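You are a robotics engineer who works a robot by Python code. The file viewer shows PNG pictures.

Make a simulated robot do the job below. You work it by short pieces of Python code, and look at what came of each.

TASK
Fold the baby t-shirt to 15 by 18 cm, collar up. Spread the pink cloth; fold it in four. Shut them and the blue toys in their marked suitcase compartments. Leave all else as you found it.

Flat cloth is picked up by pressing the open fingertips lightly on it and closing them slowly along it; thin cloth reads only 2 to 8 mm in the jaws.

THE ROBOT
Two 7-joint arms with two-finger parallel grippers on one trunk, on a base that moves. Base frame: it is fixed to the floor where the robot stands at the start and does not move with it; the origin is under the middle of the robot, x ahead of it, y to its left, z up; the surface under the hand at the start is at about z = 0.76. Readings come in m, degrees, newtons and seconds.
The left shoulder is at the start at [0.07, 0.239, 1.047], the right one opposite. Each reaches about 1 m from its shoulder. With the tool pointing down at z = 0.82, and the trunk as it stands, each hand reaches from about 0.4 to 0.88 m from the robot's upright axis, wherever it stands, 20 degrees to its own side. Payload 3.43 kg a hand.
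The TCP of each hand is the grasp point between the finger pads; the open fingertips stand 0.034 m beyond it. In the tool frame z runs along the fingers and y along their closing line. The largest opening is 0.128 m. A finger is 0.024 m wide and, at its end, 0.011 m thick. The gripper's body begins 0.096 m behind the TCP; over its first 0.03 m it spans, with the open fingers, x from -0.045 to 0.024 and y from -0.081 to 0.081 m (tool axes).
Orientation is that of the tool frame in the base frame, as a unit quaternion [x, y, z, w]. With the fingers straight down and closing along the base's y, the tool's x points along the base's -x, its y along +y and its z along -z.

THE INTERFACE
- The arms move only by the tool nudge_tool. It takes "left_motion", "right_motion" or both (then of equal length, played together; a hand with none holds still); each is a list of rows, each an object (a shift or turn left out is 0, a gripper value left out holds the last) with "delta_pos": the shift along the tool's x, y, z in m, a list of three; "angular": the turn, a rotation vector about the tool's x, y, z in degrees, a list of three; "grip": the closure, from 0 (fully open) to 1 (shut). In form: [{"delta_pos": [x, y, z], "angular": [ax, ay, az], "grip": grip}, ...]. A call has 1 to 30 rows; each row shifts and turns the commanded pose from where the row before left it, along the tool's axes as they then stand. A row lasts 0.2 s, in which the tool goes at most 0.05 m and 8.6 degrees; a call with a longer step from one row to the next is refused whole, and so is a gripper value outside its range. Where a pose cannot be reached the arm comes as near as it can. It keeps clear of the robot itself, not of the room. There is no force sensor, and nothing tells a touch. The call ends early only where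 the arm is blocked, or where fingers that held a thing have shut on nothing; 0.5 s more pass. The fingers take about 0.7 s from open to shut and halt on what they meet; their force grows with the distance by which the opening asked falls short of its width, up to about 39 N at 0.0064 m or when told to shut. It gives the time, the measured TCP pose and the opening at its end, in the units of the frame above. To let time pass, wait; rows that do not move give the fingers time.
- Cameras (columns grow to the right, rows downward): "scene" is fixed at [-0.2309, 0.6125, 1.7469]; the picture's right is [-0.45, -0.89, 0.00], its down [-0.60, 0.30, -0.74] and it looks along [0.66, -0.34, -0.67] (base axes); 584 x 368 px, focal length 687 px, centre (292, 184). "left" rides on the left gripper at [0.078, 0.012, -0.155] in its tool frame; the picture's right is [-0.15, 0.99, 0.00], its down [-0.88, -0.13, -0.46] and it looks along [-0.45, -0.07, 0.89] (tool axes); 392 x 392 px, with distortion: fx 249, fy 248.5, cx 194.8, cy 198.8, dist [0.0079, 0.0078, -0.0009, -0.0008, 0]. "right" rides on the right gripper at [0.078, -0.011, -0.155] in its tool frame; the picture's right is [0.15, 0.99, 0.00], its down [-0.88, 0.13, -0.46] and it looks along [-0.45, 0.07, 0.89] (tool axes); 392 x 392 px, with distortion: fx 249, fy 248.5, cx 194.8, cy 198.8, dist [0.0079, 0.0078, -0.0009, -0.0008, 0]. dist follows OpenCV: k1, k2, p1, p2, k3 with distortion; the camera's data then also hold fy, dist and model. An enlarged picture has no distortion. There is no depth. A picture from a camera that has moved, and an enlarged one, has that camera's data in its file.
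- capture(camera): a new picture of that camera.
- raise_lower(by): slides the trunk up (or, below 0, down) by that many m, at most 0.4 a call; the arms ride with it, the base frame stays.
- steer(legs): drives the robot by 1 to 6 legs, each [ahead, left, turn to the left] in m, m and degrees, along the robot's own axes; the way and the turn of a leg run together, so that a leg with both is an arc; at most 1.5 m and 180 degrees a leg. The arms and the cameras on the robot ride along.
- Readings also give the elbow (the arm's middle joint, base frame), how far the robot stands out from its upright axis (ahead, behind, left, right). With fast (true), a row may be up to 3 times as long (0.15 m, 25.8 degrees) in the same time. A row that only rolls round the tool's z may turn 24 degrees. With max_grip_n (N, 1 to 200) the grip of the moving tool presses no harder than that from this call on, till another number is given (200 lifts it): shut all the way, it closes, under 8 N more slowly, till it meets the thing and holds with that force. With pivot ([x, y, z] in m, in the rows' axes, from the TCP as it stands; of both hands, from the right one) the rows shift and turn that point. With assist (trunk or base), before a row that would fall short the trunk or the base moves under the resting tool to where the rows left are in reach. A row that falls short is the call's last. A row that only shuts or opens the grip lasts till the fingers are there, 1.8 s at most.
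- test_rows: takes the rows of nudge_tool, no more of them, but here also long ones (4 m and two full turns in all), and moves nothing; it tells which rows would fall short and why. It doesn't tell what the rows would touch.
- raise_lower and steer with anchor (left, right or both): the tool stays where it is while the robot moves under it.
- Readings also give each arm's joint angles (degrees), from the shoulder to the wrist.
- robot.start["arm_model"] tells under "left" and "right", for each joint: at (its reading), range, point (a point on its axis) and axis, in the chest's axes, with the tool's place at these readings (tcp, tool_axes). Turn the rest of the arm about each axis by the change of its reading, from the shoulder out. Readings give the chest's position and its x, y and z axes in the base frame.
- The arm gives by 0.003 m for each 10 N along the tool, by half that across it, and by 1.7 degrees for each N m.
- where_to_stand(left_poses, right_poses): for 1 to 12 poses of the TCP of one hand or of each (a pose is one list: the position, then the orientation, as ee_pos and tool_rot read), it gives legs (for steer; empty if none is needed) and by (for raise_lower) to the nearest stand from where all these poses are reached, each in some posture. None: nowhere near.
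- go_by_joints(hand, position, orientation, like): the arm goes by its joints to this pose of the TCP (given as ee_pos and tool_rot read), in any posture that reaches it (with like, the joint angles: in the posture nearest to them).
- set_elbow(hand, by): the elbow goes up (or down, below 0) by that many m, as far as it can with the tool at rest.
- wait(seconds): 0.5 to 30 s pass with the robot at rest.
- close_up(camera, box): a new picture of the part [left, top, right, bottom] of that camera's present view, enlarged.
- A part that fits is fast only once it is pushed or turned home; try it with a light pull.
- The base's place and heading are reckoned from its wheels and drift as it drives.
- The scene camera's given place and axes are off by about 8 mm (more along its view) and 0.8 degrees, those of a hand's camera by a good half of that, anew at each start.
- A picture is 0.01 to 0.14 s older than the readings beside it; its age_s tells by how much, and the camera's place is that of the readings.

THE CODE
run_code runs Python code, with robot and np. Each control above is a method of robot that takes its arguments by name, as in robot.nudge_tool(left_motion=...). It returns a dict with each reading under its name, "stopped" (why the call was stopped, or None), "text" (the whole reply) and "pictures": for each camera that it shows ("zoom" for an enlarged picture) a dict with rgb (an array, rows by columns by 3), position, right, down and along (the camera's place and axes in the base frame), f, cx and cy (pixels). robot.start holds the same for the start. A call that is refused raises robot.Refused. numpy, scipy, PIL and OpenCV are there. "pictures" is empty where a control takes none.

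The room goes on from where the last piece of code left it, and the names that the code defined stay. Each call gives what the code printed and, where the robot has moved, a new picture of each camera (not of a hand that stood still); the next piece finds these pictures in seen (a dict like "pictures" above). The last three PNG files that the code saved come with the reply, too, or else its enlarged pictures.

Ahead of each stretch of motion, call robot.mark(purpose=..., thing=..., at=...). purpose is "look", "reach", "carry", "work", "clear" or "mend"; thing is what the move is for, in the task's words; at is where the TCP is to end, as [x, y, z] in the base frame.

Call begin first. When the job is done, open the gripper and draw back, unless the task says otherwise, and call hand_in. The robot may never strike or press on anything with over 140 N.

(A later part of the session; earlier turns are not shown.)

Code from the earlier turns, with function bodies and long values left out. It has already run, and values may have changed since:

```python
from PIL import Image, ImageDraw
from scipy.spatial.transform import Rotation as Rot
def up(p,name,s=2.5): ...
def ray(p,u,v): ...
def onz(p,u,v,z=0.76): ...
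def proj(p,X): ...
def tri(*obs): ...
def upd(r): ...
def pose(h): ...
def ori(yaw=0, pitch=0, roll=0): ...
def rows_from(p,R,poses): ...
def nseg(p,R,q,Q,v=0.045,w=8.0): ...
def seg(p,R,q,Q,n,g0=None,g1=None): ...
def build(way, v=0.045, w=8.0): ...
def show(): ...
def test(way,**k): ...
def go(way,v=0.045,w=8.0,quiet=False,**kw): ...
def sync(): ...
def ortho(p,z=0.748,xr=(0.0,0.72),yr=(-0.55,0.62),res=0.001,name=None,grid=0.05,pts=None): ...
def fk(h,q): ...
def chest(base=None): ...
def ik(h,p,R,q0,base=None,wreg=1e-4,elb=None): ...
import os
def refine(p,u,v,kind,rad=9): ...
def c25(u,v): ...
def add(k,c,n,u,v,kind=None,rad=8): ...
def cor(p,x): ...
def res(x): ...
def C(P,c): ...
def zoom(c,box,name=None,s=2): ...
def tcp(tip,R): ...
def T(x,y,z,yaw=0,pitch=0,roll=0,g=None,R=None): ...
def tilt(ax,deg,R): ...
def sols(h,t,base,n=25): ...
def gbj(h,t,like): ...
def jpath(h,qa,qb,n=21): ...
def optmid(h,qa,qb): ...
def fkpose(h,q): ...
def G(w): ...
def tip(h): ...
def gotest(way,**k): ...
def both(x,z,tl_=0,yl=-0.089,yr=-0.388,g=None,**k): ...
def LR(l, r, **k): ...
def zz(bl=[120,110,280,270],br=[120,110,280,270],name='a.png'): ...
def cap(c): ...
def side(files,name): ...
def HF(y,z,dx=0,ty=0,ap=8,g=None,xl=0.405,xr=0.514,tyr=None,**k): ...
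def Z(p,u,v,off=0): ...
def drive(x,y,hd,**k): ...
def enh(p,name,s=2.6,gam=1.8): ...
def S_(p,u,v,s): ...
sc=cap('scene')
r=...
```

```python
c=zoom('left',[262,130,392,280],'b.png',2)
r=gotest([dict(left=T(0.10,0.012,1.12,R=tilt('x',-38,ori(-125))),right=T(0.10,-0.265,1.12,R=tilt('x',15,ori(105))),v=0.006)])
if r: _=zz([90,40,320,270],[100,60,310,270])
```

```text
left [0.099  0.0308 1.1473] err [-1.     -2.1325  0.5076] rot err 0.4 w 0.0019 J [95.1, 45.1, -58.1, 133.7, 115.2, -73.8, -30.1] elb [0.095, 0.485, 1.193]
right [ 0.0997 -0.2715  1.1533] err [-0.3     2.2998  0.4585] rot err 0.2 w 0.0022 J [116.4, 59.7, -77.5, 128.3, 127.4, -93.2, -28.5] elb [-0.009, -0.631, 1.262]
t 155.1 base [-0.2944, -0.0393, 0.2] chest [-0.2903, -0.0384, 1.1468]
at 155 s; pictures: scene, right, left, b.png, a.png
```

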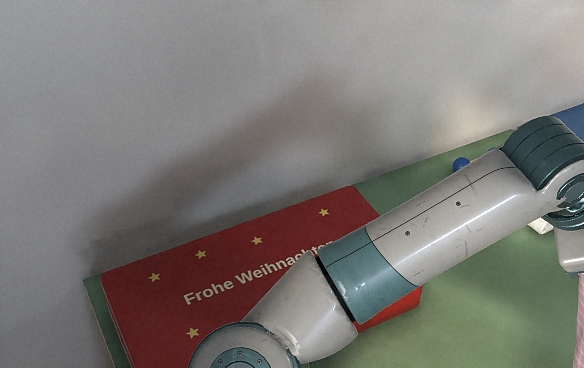

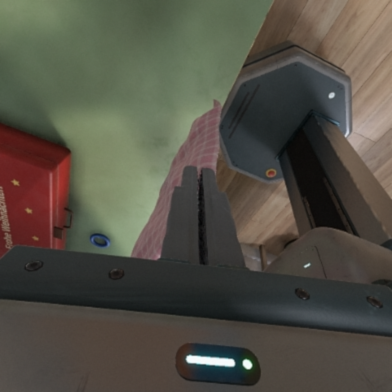

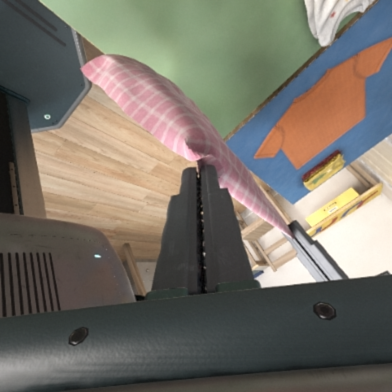

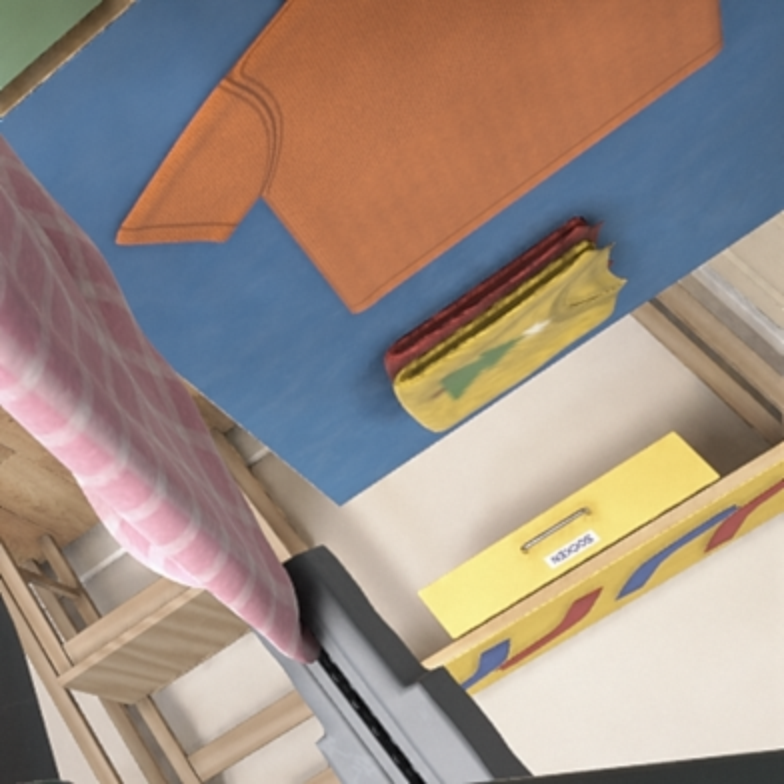

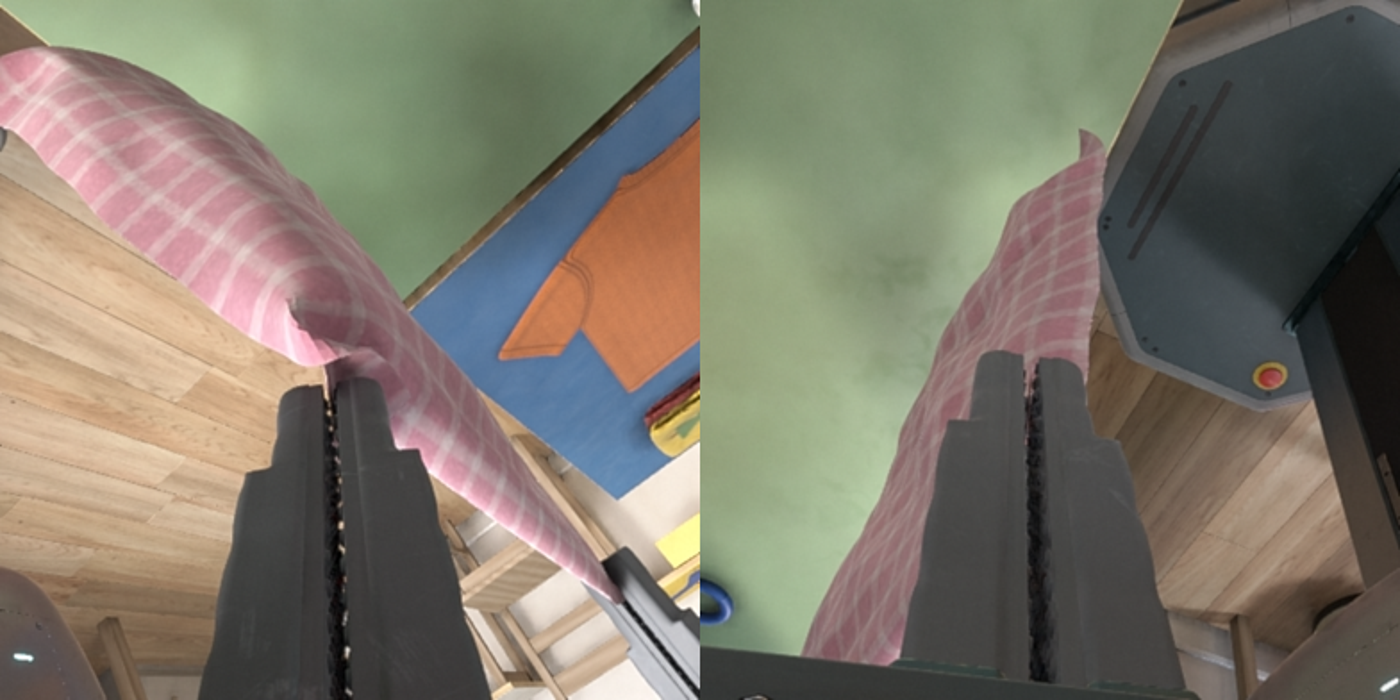

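```python
c=zoom('left',[235,225,305,295],'b.png',2)
print(ray(cap('left'),258,273))
c=zoom('left',[280,140,392,252],'a.png',2)
```

```text
(array([0.1499, 0.1613, 1.223 ]), array([-0.3037, -0.9419, -0.1434]))
at 156 s; pictures: b.png, a.png
```

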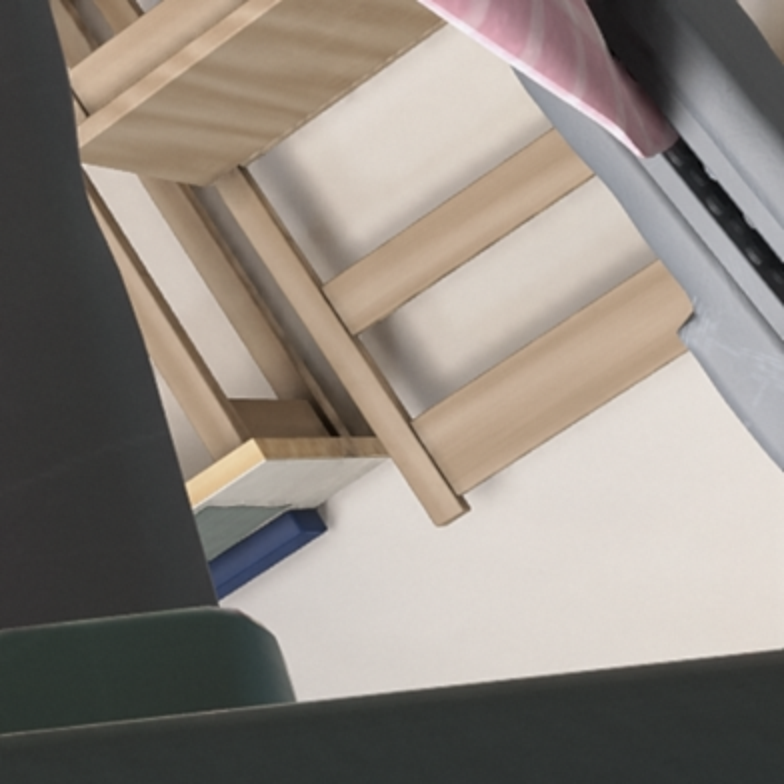

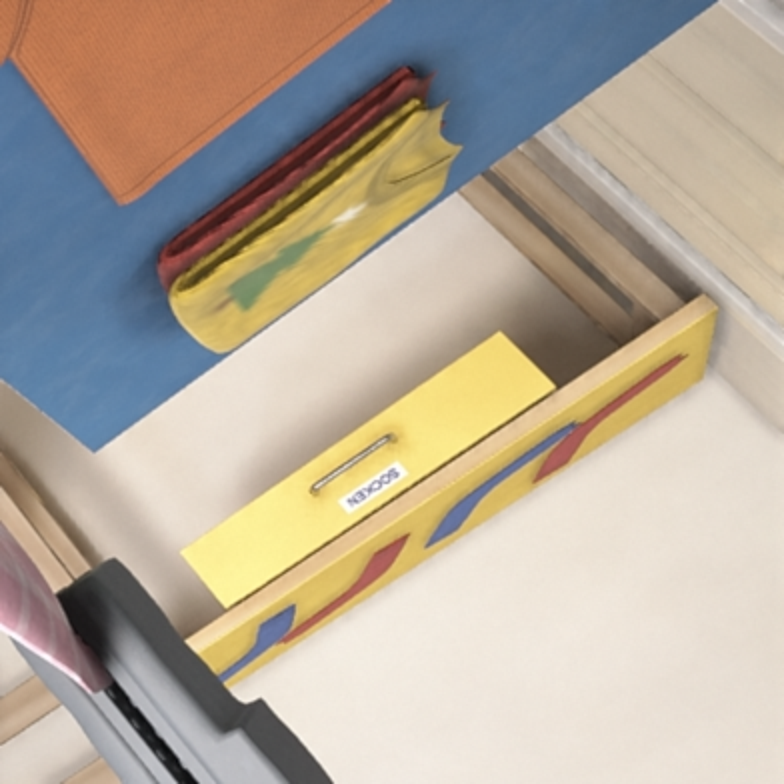

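```python
def CL(x,z,bt,ll=38,yl_=-125,lr=15,yr_=105,y0=-0.005,sep=0.271,g=None,**k):
    return dict(left=T(x,y0,z,R=tilt('y',bt,tilt('x',-ll,ori(yl_))),g=g),right=T(x,y0-sep,z,R=tilt('y',bt,tilt('x',lr,ori(yr_))),g=g),**k)
robot.mark(purpose='work',thing='pink cloth',at=[0.365,0.0,0.80])
r=gotest([CL(0.04,1.10,15,v=0.02),CL(0.03,1.05,17,v=0.02),CL(0.05,1.025,17,v=0.02),CL(0.23,0.875,15,ll=32,yl_=-118,yr_=98,v=0.02)])
if r: _=zz([0,20,300,320],[100,20,392,312])
```

```text
left [0.2359 0.0119 0.9032] err [-1.5627 -1.1173  0.3488] rot err 0.5 w 0.0019 J [74.1, 37.1, -75.4, 107.0, 104.1, -73.0, -48.2] elb [0.125, 0.435, 1.056]
right [ 0.2376 -0.2837  0.9078] err [-0.9     1.0998  1.0776] rot err 0.1 w 0.0022 J [90.8, 52.0, -93.8, 105.5, 110.4, -83.5, -44.3] elb [0.065, -0.595, 1.149]
t 160.5 base [-0.2944, -0.0393, 0.2] chest [-0.2894, -0.0385, 1.147]
at 161 s; pictures: scene, right, left, a.png
```

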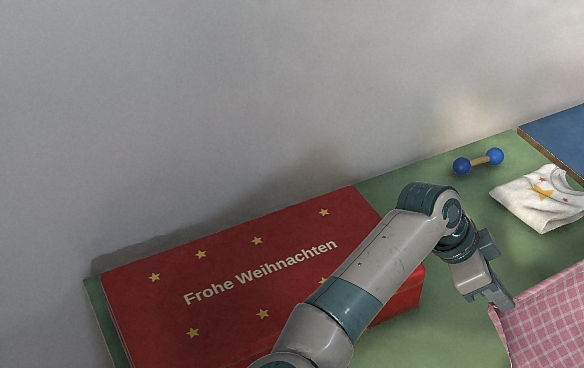

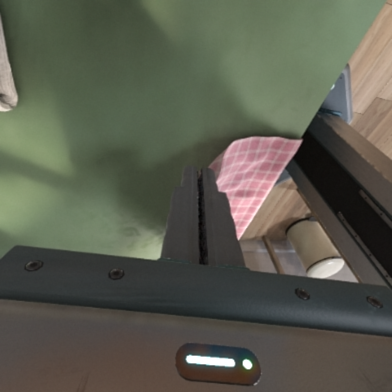

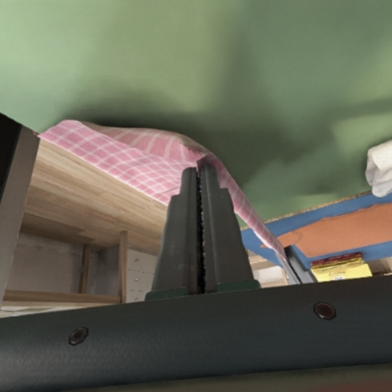

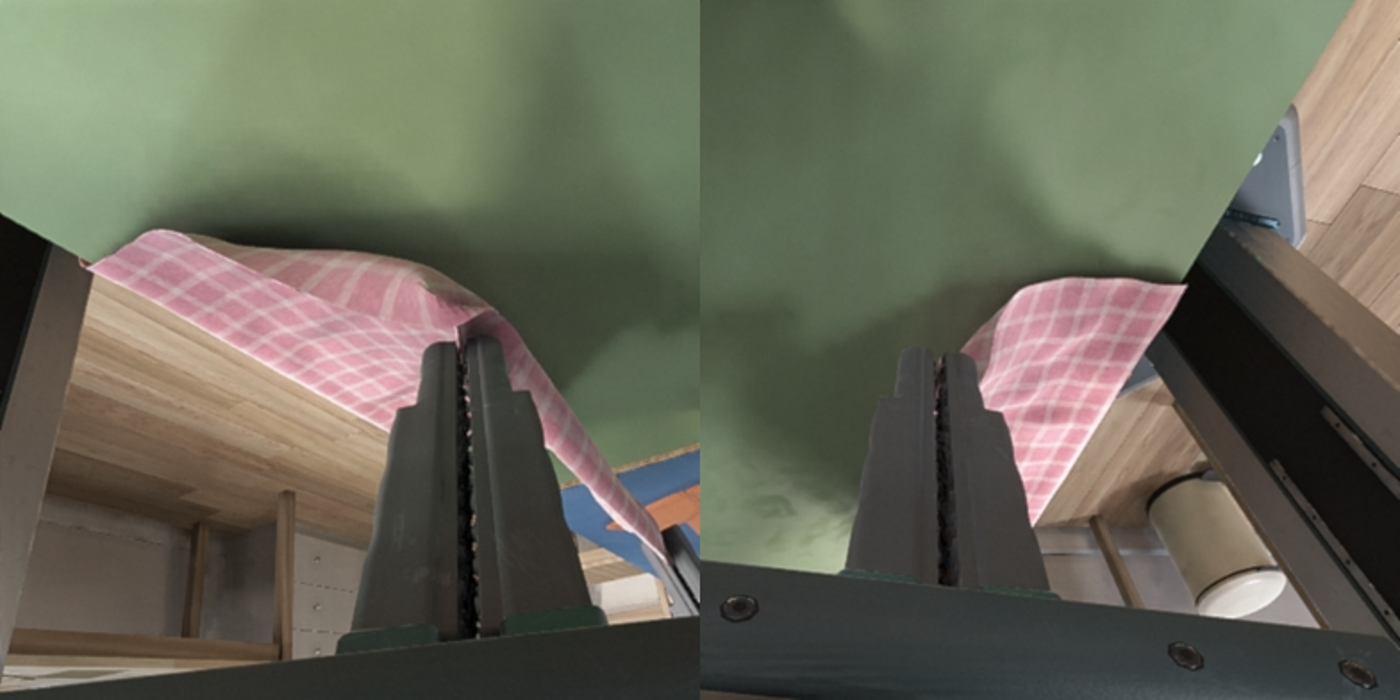

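```python
c=zoom('scene',[460,255,584,368],'b.png',2)
```

```text
at 161 s; pictures: b.png
```

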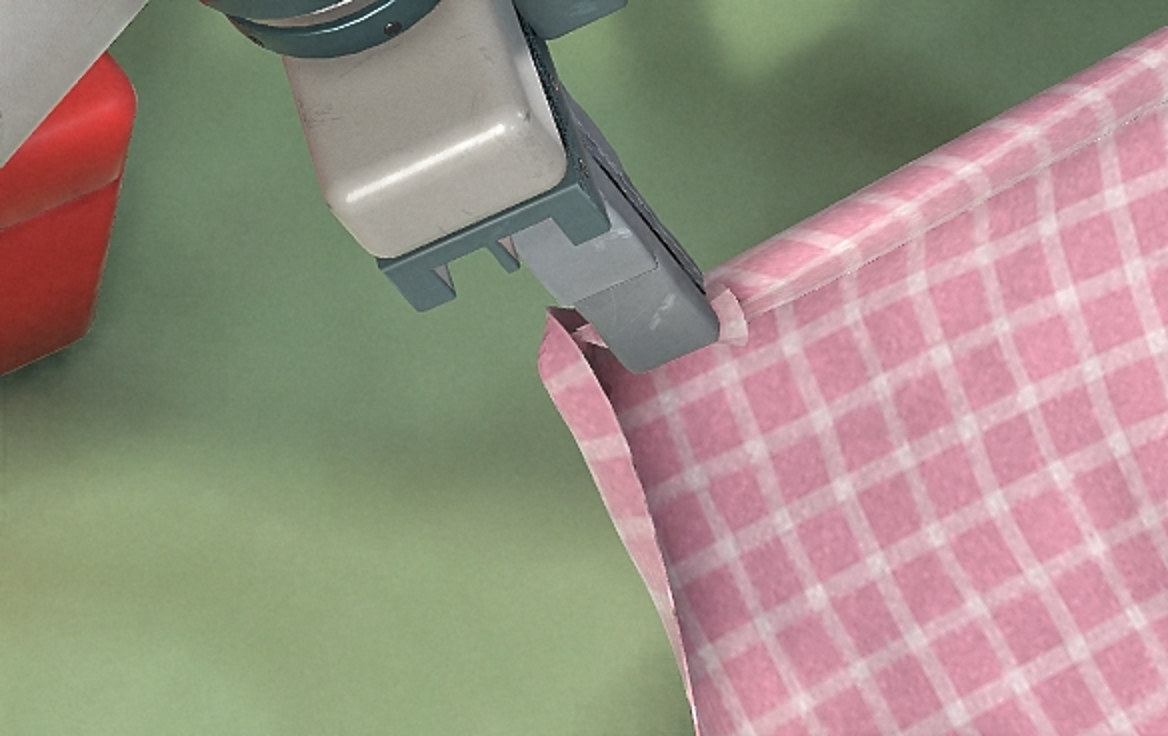

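```python
r=gotest([CL(0.29,0.828,15,ll=24,yl_=-110,yr_=94,lr=12,sep=0.269,v=0.016),CL(0.345,0.782,15,ll=13,yl_=-100,yr_=90,lr=10,sep=0.268,v=0.014),CL(0.358,0.770,15,ll=11,yl_=-98,yr_=90,lr=10,sep=0.268,v=0.008)])
if r:
    _=zz([0,20,300,320],[100,20,392,312]); c=zoom('scene',[420,220,584,368],'b.png',2)
```

```text
left [0.3647 0.0004 0.8026] err [-1.9382 -1.0875  0.3619] rot err 0.5 w 0.0019 J [77.3, 16.2, -85.8, 67.8, 97.3, -86.4, -46.1] elb [0.186, 0.29, 1.06]
right [ 0.3665 -0.2783  0.8037] err [-0.1662  0.604   1.3575] rot err 0.2 w 0.0022 J [83.3, 35.0, -96.8, 72.5, 105.0, -83.9, -53.4] elb [0.143, -0.496, 1.102]
t 164.3 base [-0.2944, -0.0393, 0.2] chest [-0.2883, -0.0388, 1.1489]
at 164 s; pictures: scene, right, left, a.png, b.png
```

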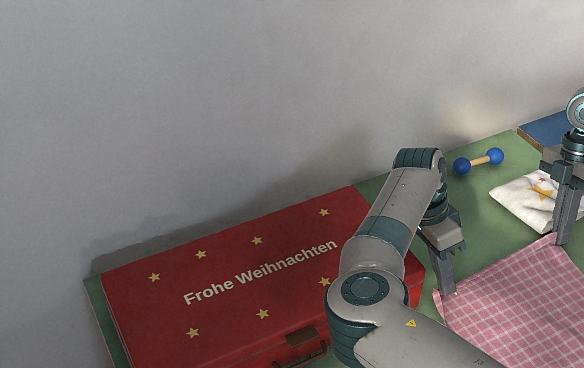

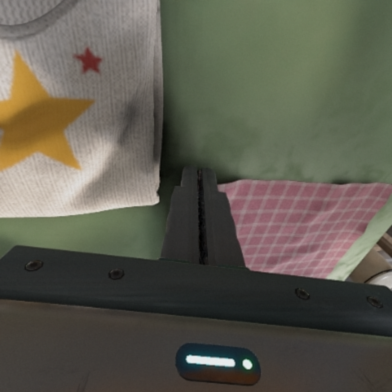

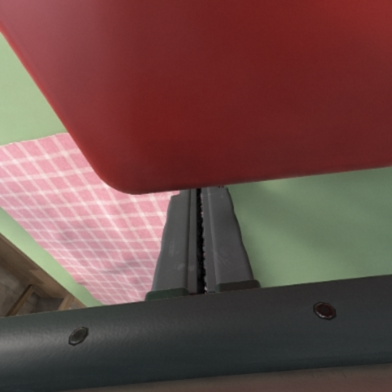

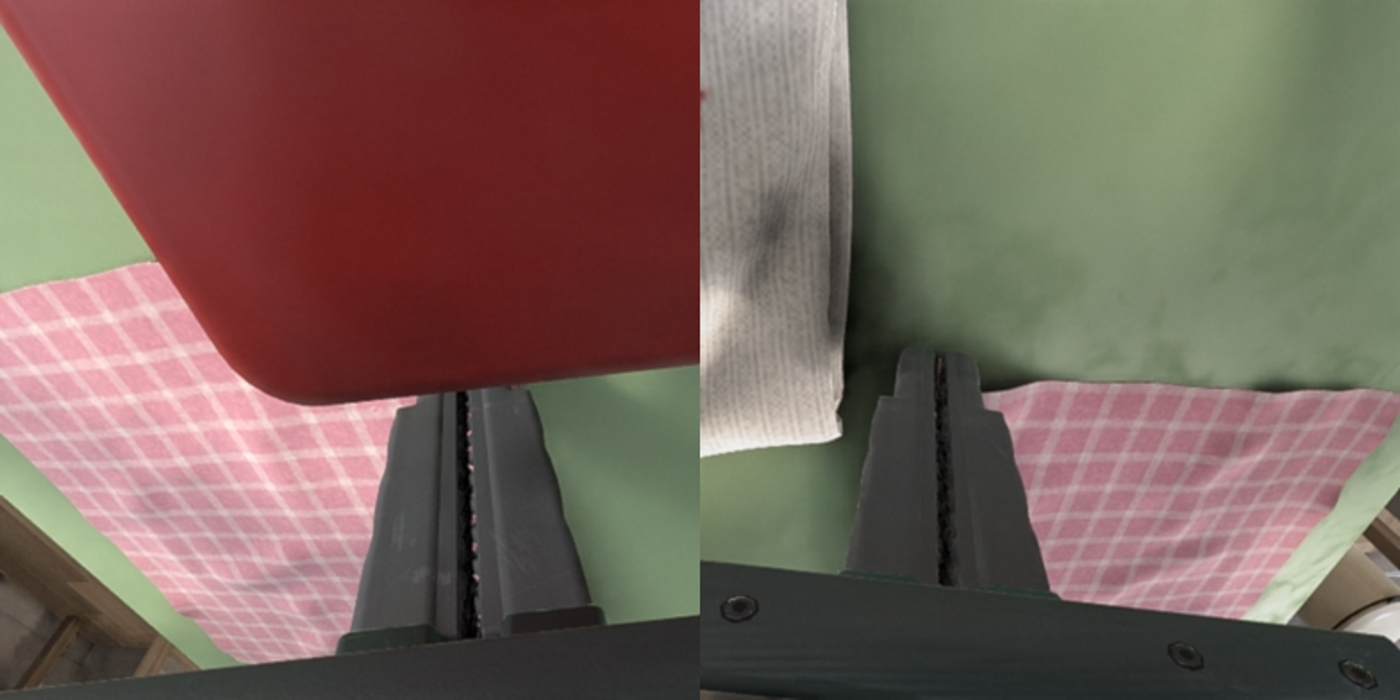

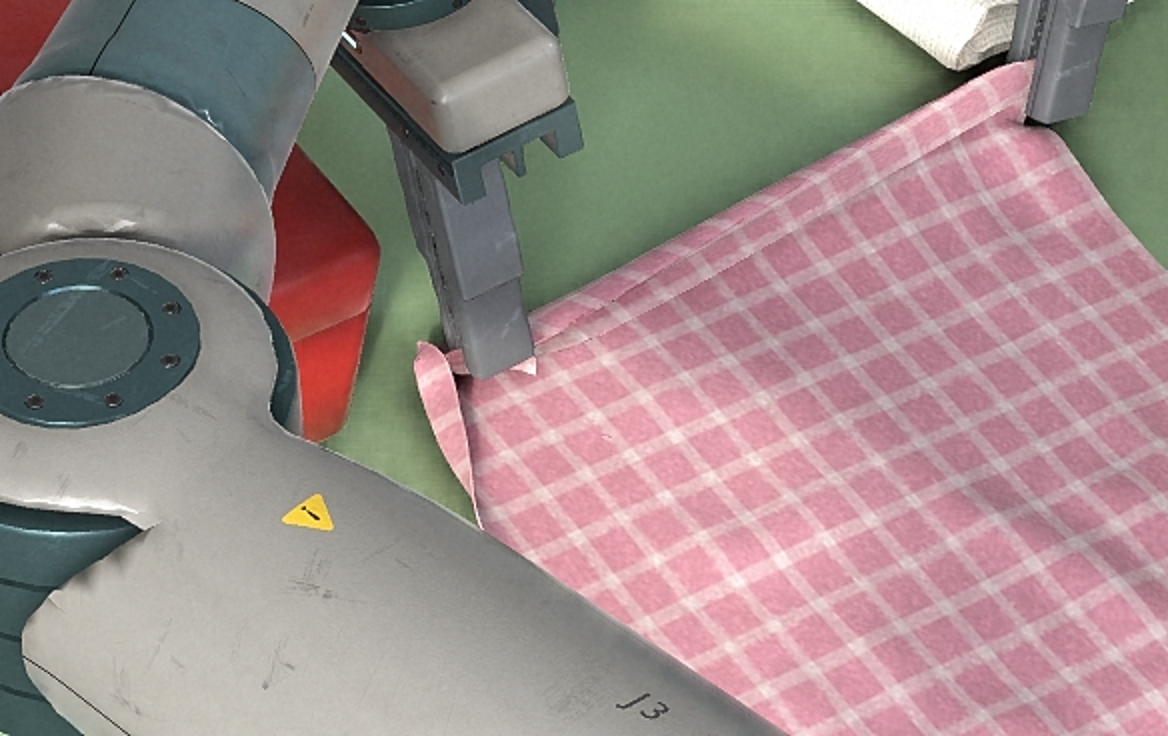

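```python
kw2=dict(ll=10,yl_=-97,yr_=90,lr=10,sep=0.267)
robot.mark(purpose='clear',thing='pink cloth',at=[0.27,0.0,0.98])
r=gotest([CL(0.357,0.772,12,g=G(0.022),n=3,**kw2),CL(0.36,0.81,9,v=0.013,**kw2),
          dict(left=T(0.32,-0.005,0.89,-90,g=G(0.06)),right=T(0.32,-0.27,0.89,90,g=G(0.06))),
          dict(left=T(0.23,0.0,0.94,-90,g=G(0.09)),right=T(0.23,-0.265,0.94,90,g=G(0.09)))])
if r:
    k=dict(z=0.762,xr=(0.03,0.43),yr=(-0.32,0.09),res=0.0006)
    ortho(cap('left'),name='b.png',grid=0.05,**k); ortho(cap('right'),name='d.png',grid=0.05,**k); side(['b.png','d.png'],'b.png')
    c=zoom('scene',[420,220,584,368],'c.png',2)
```

```text
left [0.2287 0.0007 0.9742] err [-1.3  0.7  0.2] rot err 0.4 w 0.0903 J [95.5, 22.5, -86.4, 110.7, 96.3, -93.7, -1.3] elb [0.182, 0.336, 1.188]
right [ 0.2294 -0.2646  0.9755] err [-0.6  0.4  1.5] rot err 0.1 w 0.0895 J [104.1, 47.4, -97.3, 118.7, 99.5, -88.0, -19.4] elb [0.081, -0.571, 1.219]
t 167.9 base [-0.2945, -0.0393, 0.2] chest [-0.2892, -0.0388, 1.1466]
at 168 s; pictures: scene, right, left, b.png, c.png
```

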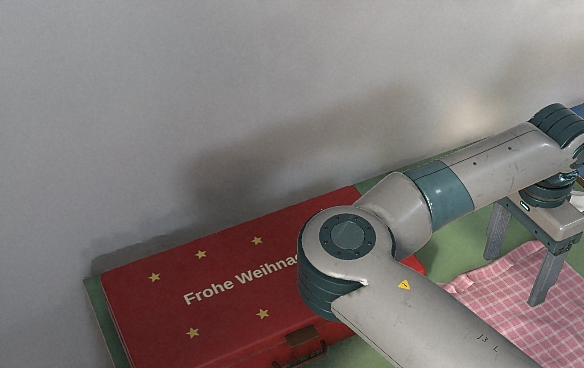

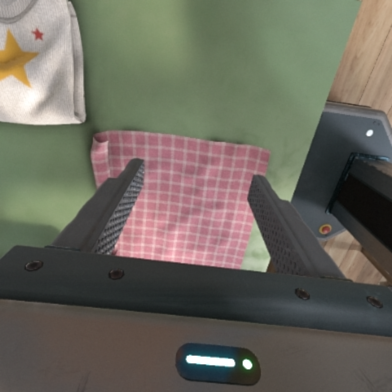

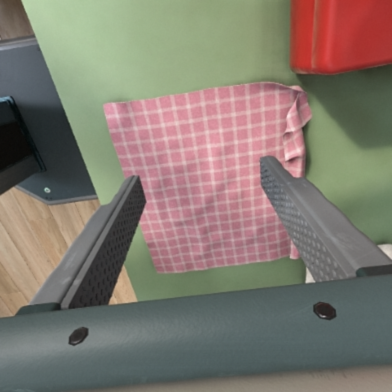

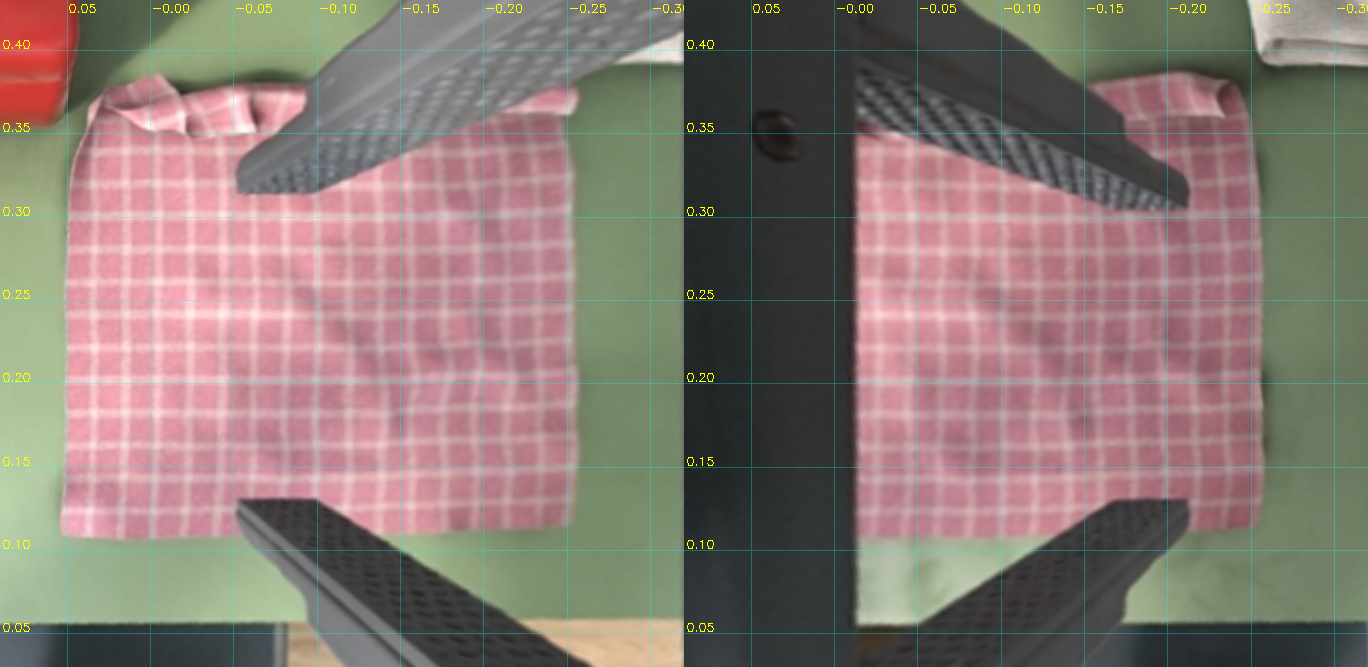

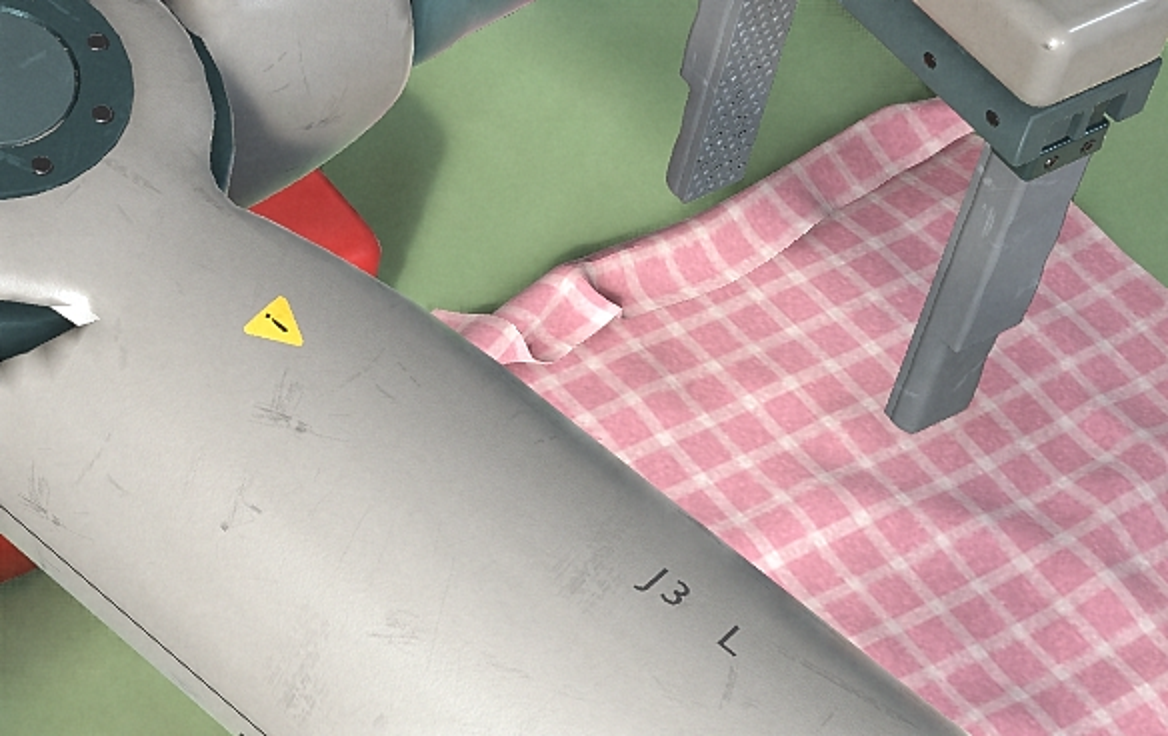

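```python
za,zb=zz([245,70,345,190],[80,110,150,200])
print('hump edge',tri(Z(za,0,0),S_(c,620,315,2))[1])
k=dict(z=0.766,xr=(0.30,0.42),yr=(-0.28,0.08),res=0.0003)
ortho(c,name='b.png',grid=0.02,**k); ortho(za,name='c.png',grid=0.02,**k); ortho(zb,name='d.png',grid=0.02,**k)
Image.fromarray(np.vstack([np.array(Image.open(f)) for f in('b.png','c.png','d.png')])).save('b.png'); os.remove('c.png'); os.remove('d.png')
```

```text
hump edge [0.0091, 0.0091]
at 168 s; pictures: a.png, b.png
```

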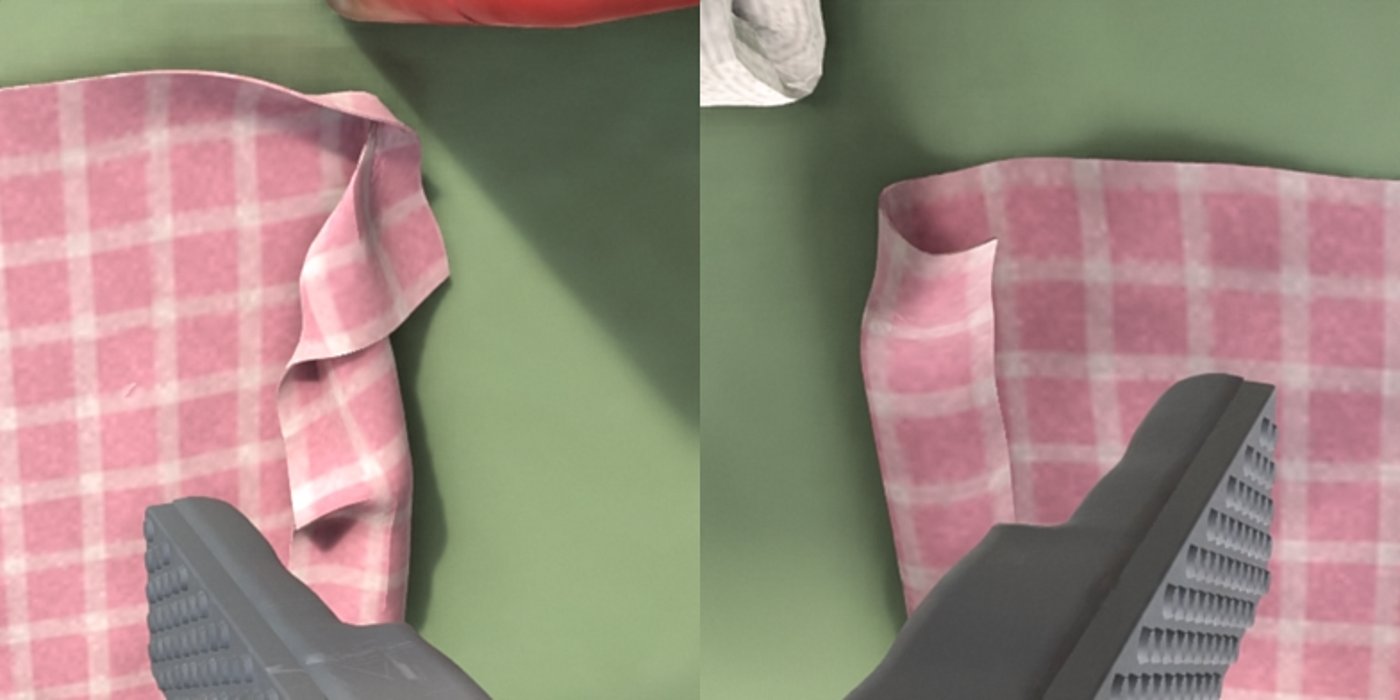

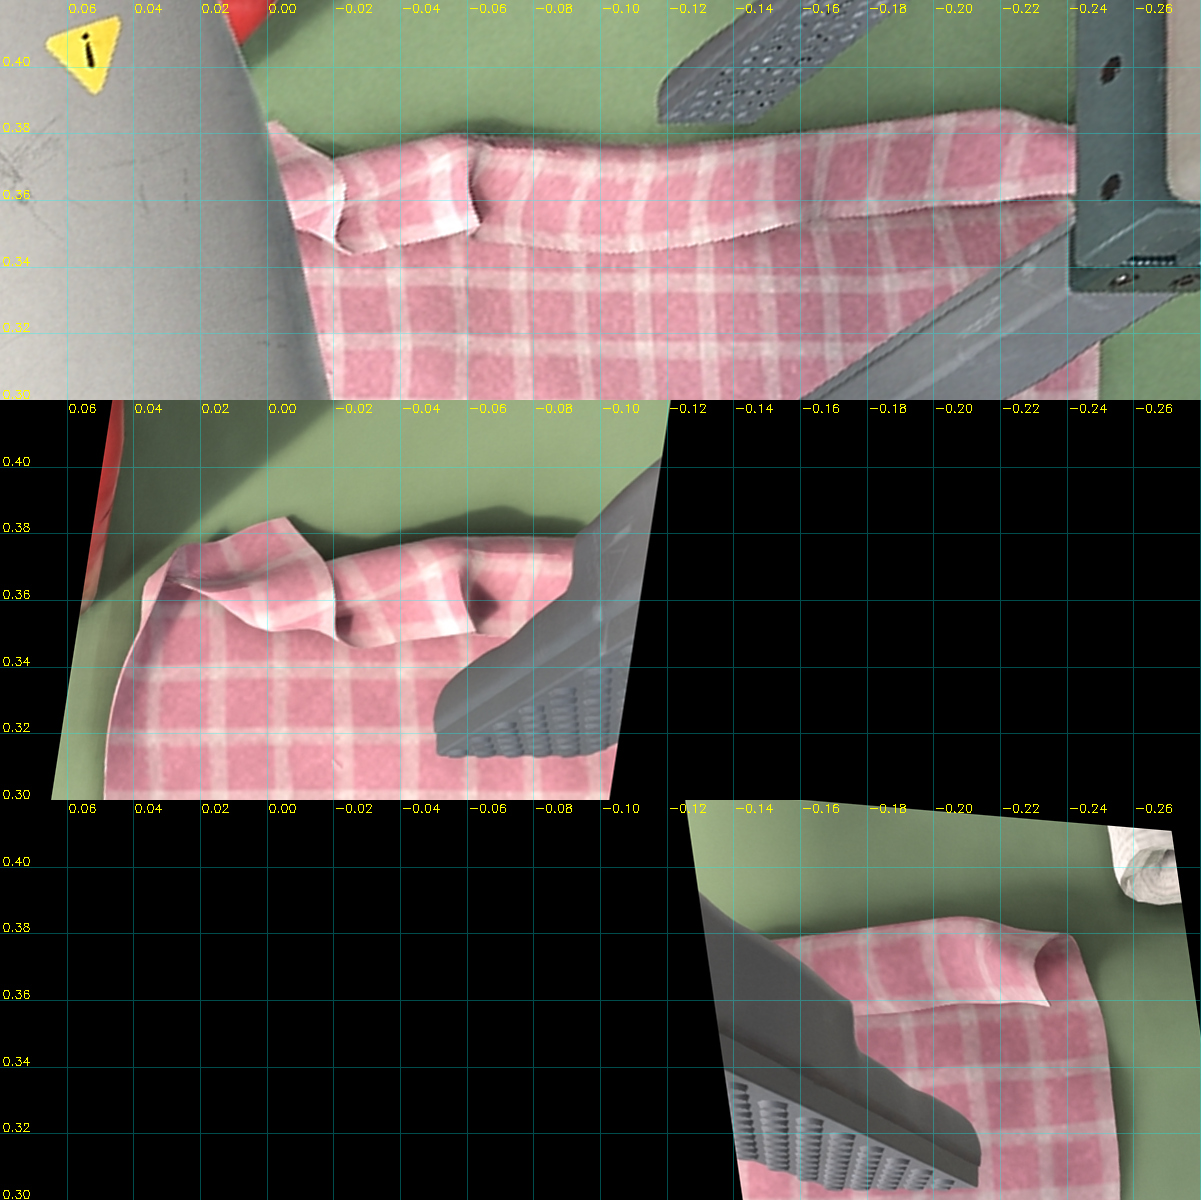

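```python
def PIN(h,xn,y,w,z,th=2.5,yaw=None):
    # near finger's inner tip corner at (xn,y,z), opening w
    R=tilt('y',-th,ori((-90 if h=='left' else 90) if yaw is None else yaw)); t=np.radians(th)
    return T(xn+w/2*np.cos(t),y,z+w/2*np.sin(t),R=R,g=G(w))
def PP2(xn,w,z,**k): return dict(left=PIN('left',xn,-0.04,w,z),right=PIN('right',xn,-0.208,w,z),**k)
robot.mark(purpose='work',thing='pink cloth',at=[0.36,-0.04,0.797])
r=gotest([PP2(0.305,0.012,0.80),PP2(0.305,0.012,0.768,v=0.016),PP2(0.305,0.012,0.7598,v=0.004),PP2(0.305,0.115,0.7598,n=14),dict(n=1)])
if r:
    _=zz([130,40,390,300],[0,60,260,320]); c=zoom('scene',[420,220,584,368],'c.png',2)
```

```text
left [ 0.3597 -0.0388  0.7976] err [-1.2622  1.2     1.3242] rot err 0.4 w 0.1151 J [81.6, 12.3, -94.3, 80.5, 80.6, -81.8, -20.7] elb [0.196, 0.261, 1.084]
right [ 0.3615 -0.2082  0.7978] err [ 0.5378 -0.2     1.5242] rot err 0.2 w 0.1151 J [87.2, 31.4, -103.0, 91.1, 84.8, -74.5, -29.1] elb [0.157, -0.473, 1.122]
t 173.9 base [-0.2944, -0.0393, 0.2] chest [-0.289, -0.0387, 1.1476]
at 174 s; pictures: scene, right, left, a.png, c.png
```

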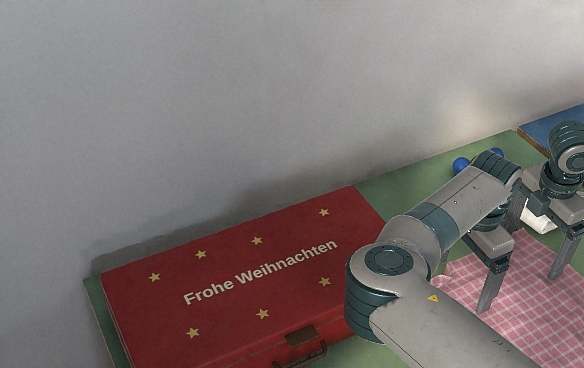

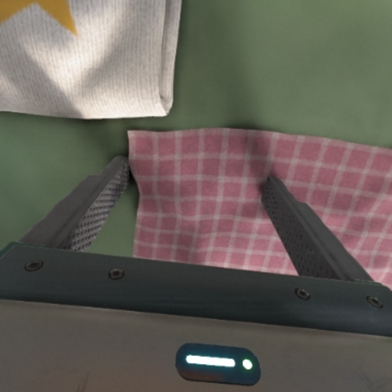

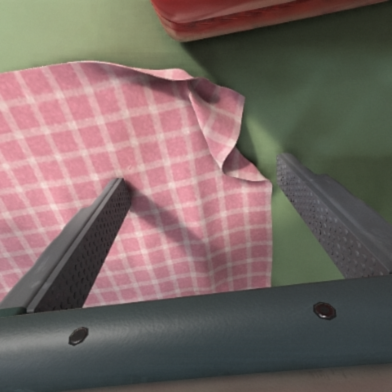

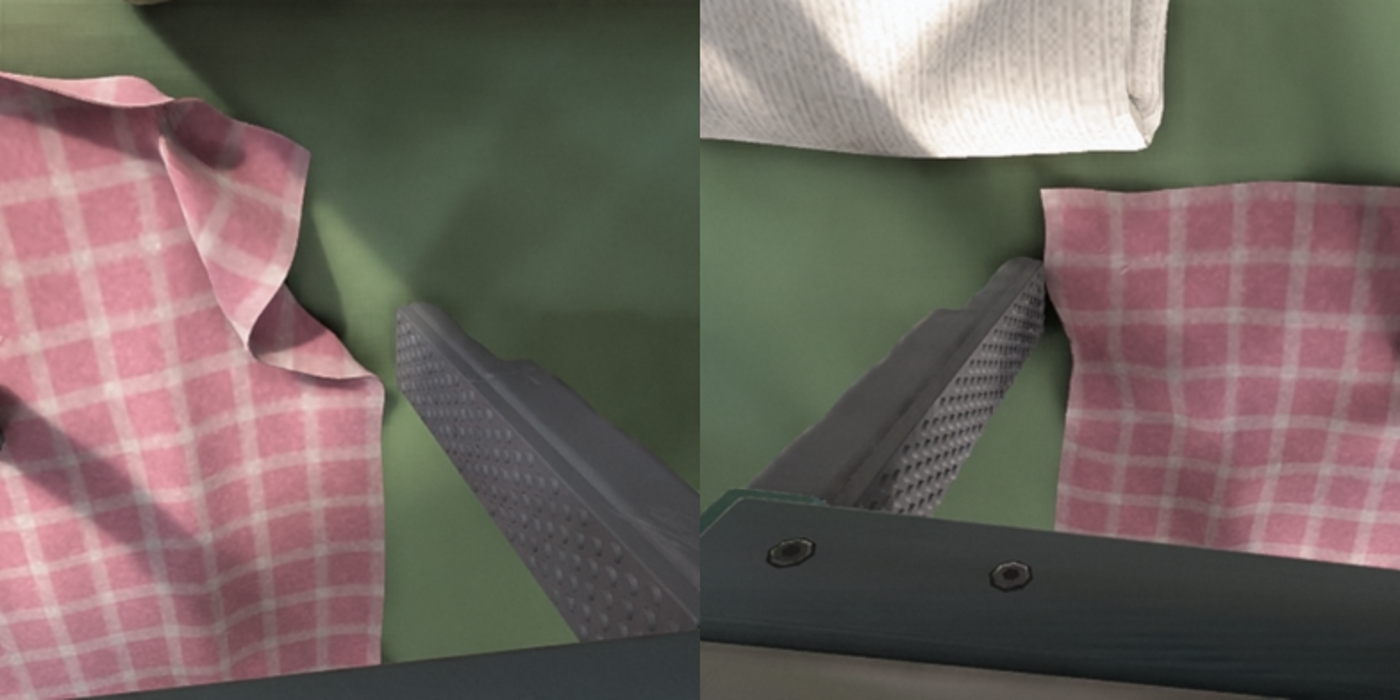

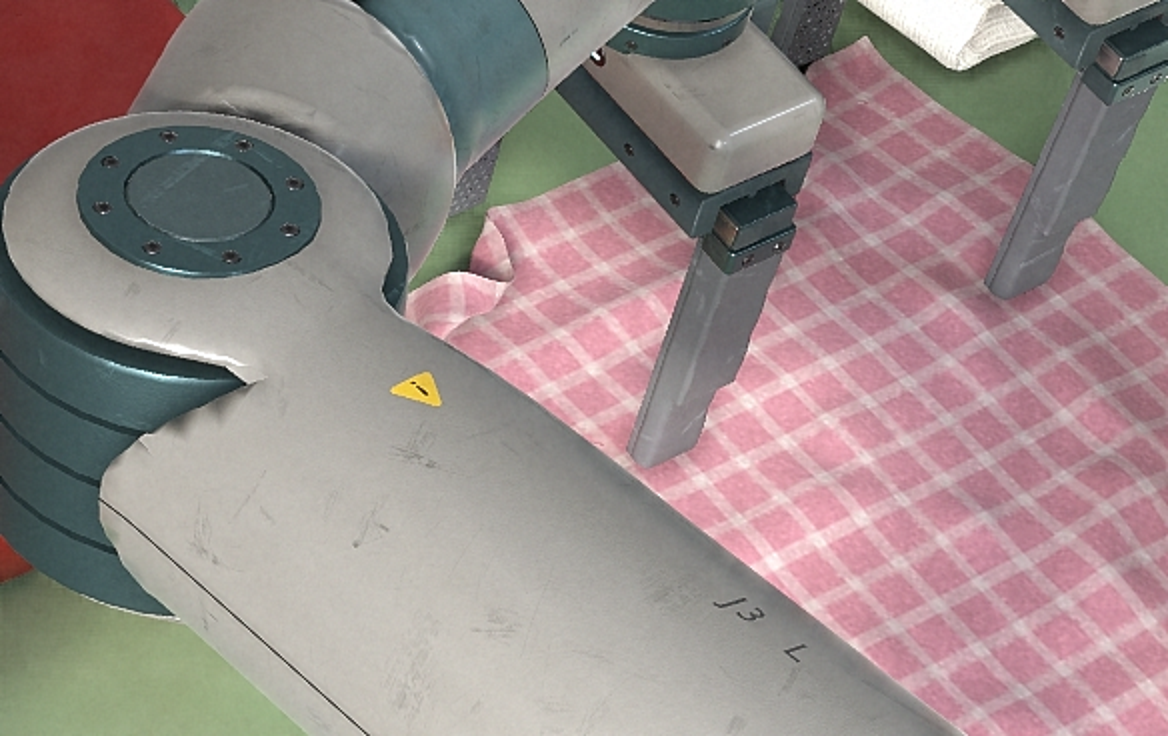

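```python
za=zoom('left',[140,20,300,200])
k=dict(z=0.765,xr=(0.30,0.44),yr=(-0.07,0.09),res=0.0002)
ortho(za,name='b.png',grid=0.02,**k)
za0,zb0=_
print('ridge end',tri(Z(za0,248,345),S_(c,508,282,2)),'pleat',tri(Z(za0,383,385),S_(c,487,210,2)))
```

```text
ridge end (array([ 0.378 , -0.0297,  0.7724]), [0.0002, 0.0002]) pleat (array([ 0.4169, -0.0518,  0.7621]), [0.0005, 0.0005])
at 174 s; pictures: b.png
```

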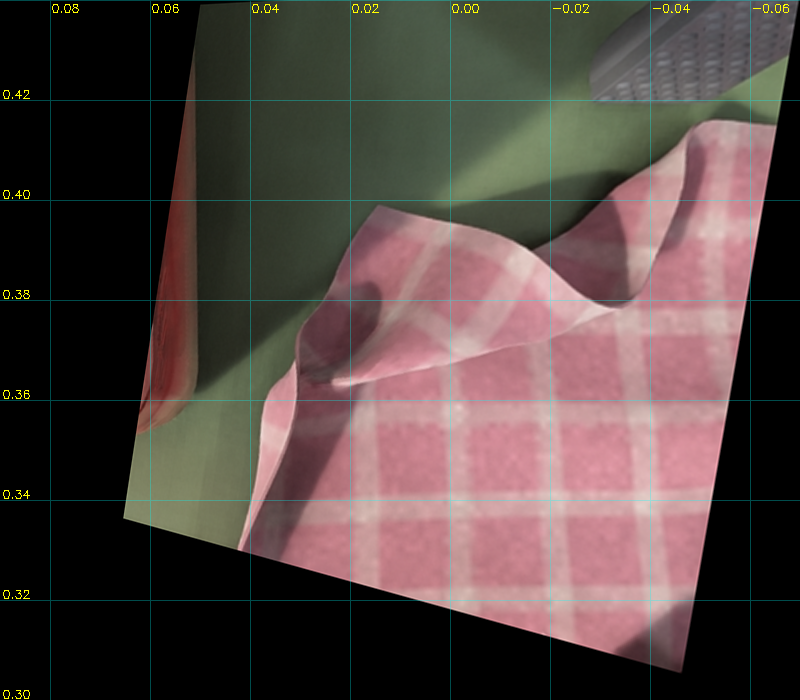

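```python
def PIND(x,y,az,w,z,th=2.5,yaw=None):
    d=np.array([np.cos(np.radians(az)),np.sin(np.radians(az)),0]); n=np.cross(d,[0,0,1])
    R=Rot.from_rotvec(n*np.radians(th))*ori(az-90 if yaw is None else yaw); t=np.radians(th)
    c=np.array([x,y,z])+w/2*(d*np.cos(t)+[0,0,np.sin(t)])
    return T(*c,R=R,g=G(w))
robot.mark(purpose='work',thing='pink cloth',at=[0.366,-0.013,0.797])
r=gotest([PP2(0.305,0.115,0.785,v=0.013),
   dict(left=PIND(0.325,-0.047,40,0.012,0.80),right=T(0.25,-0.24,0.86,90,g=G(0.06)),n=6),
   dict(left=PIND(0.325,-0.047,40,0.012,0.768),right=T(0.19,-0.242,0.87,90,g=G(0.04)),v=0.025),dict(left=PIND(0.325,-0.047,40,0.012,0.7598),v=0.004),
   dict(left=PIND(0.325,-0.047,40,0.108,0.7598),n=13),dict(n=1)])
if r:
    za=zoom('left',[130,40,390,300],'a.png',2)
```

```text
left [ 0.3642 -0.0126  0.7977] err [-0.9909  0.6758  1.5769] rot err 0.1 w 0.1077 J [81.2, 14.5, -93.4, 81.0, 80.0, -83.8, 17.6] elb [0.194, 0.277, 1.0811]
right [ 0.1905 -0.2425  0.905 ] err [ 0.5 -0.5  1. ] rot err 0.2 w 0.04 J [98.0, 46.3, -100.8, 126.4, 91.3, -82.5, -10.3] elb [0.093, -0.565, 1.185]
t 180.1 base [-0.2944, -0.0393, 0.2] chest [-0.2893, -0.039, 1.1469]
at 180 s; pictures: scene, right, left, a.png
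```

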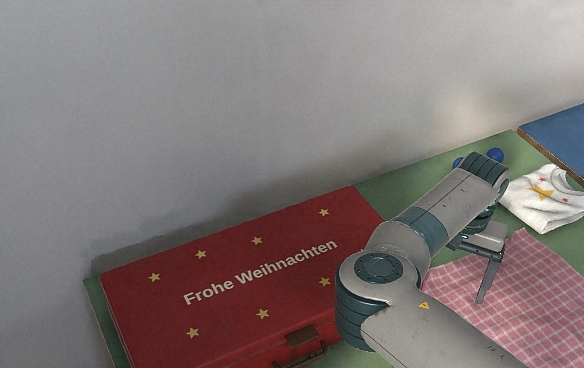

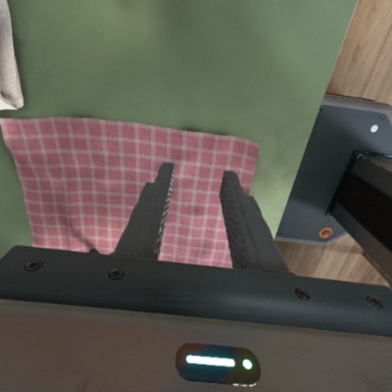

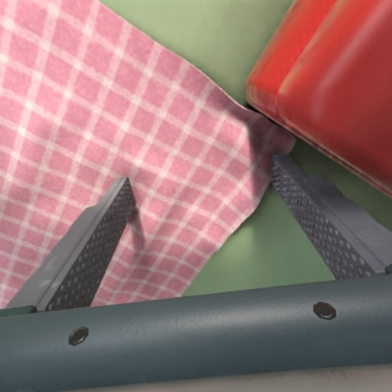

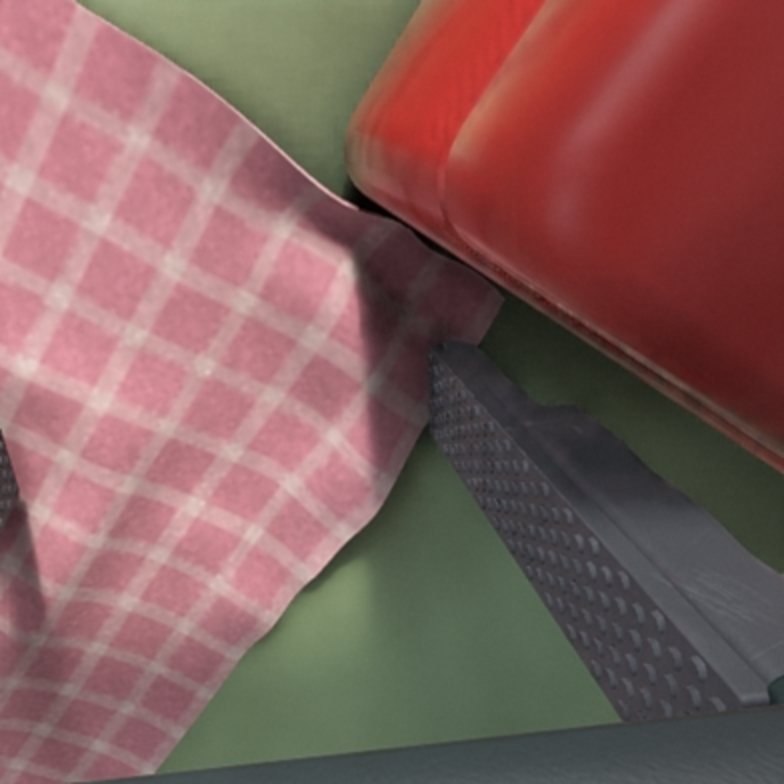

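```python
robot.mark(purpose='reach',thing='pink cloth',at=[0.125,0.038,0.795])
r=gotest([dict(left=PIND(0.322,-0.05,40,0.108,0.80),v=0.02),dict(left=T(0.29,0.0,0.89,-70,g=G(0.08))),dict(left=T(0.20,0.035,0.92,-90,g=G(0.05)))])
if r:
    upd(robot.wait(seconds=1.0))
    P9={c:cap(c) for c in('left','right','scene')}
    k=dict(z=0.762,xr=(0.07,0.45),yr=(-0.29,0.09),res=0.00055)
    ortho(P9['left'],name='b.png',grid=0.02,**k); ortho(P9['right'],name='d.png',grid=0.02,**k); side(['b.png','d.png'],'b.png')
```

```text
left [0.1992 0.0359 0.9541] err [-0.8  0.9  0.1] rot err 0.4 w 0.0496 J [92.3, 27.7, -85.7, 119.0, 94.0, -94.0, 1.6] elb [0.17, 0.372, 1.168]
right [ 0.1908 -0.2423  0.9048] err [ 0.8 -0.3  0.8] rot err 0.3 w 0.04 J [97.7, 46.2, -101.0, 126.3, 91.0, -82.3, -10.4] elb [0.093, -0.565, 1.187]
t 182.5 base [-0.2945, -0.0393, 0.2] chest [-0.2893, -0.0386, 1.1496]
at 184 s; pictures: scene, left, b.png
```

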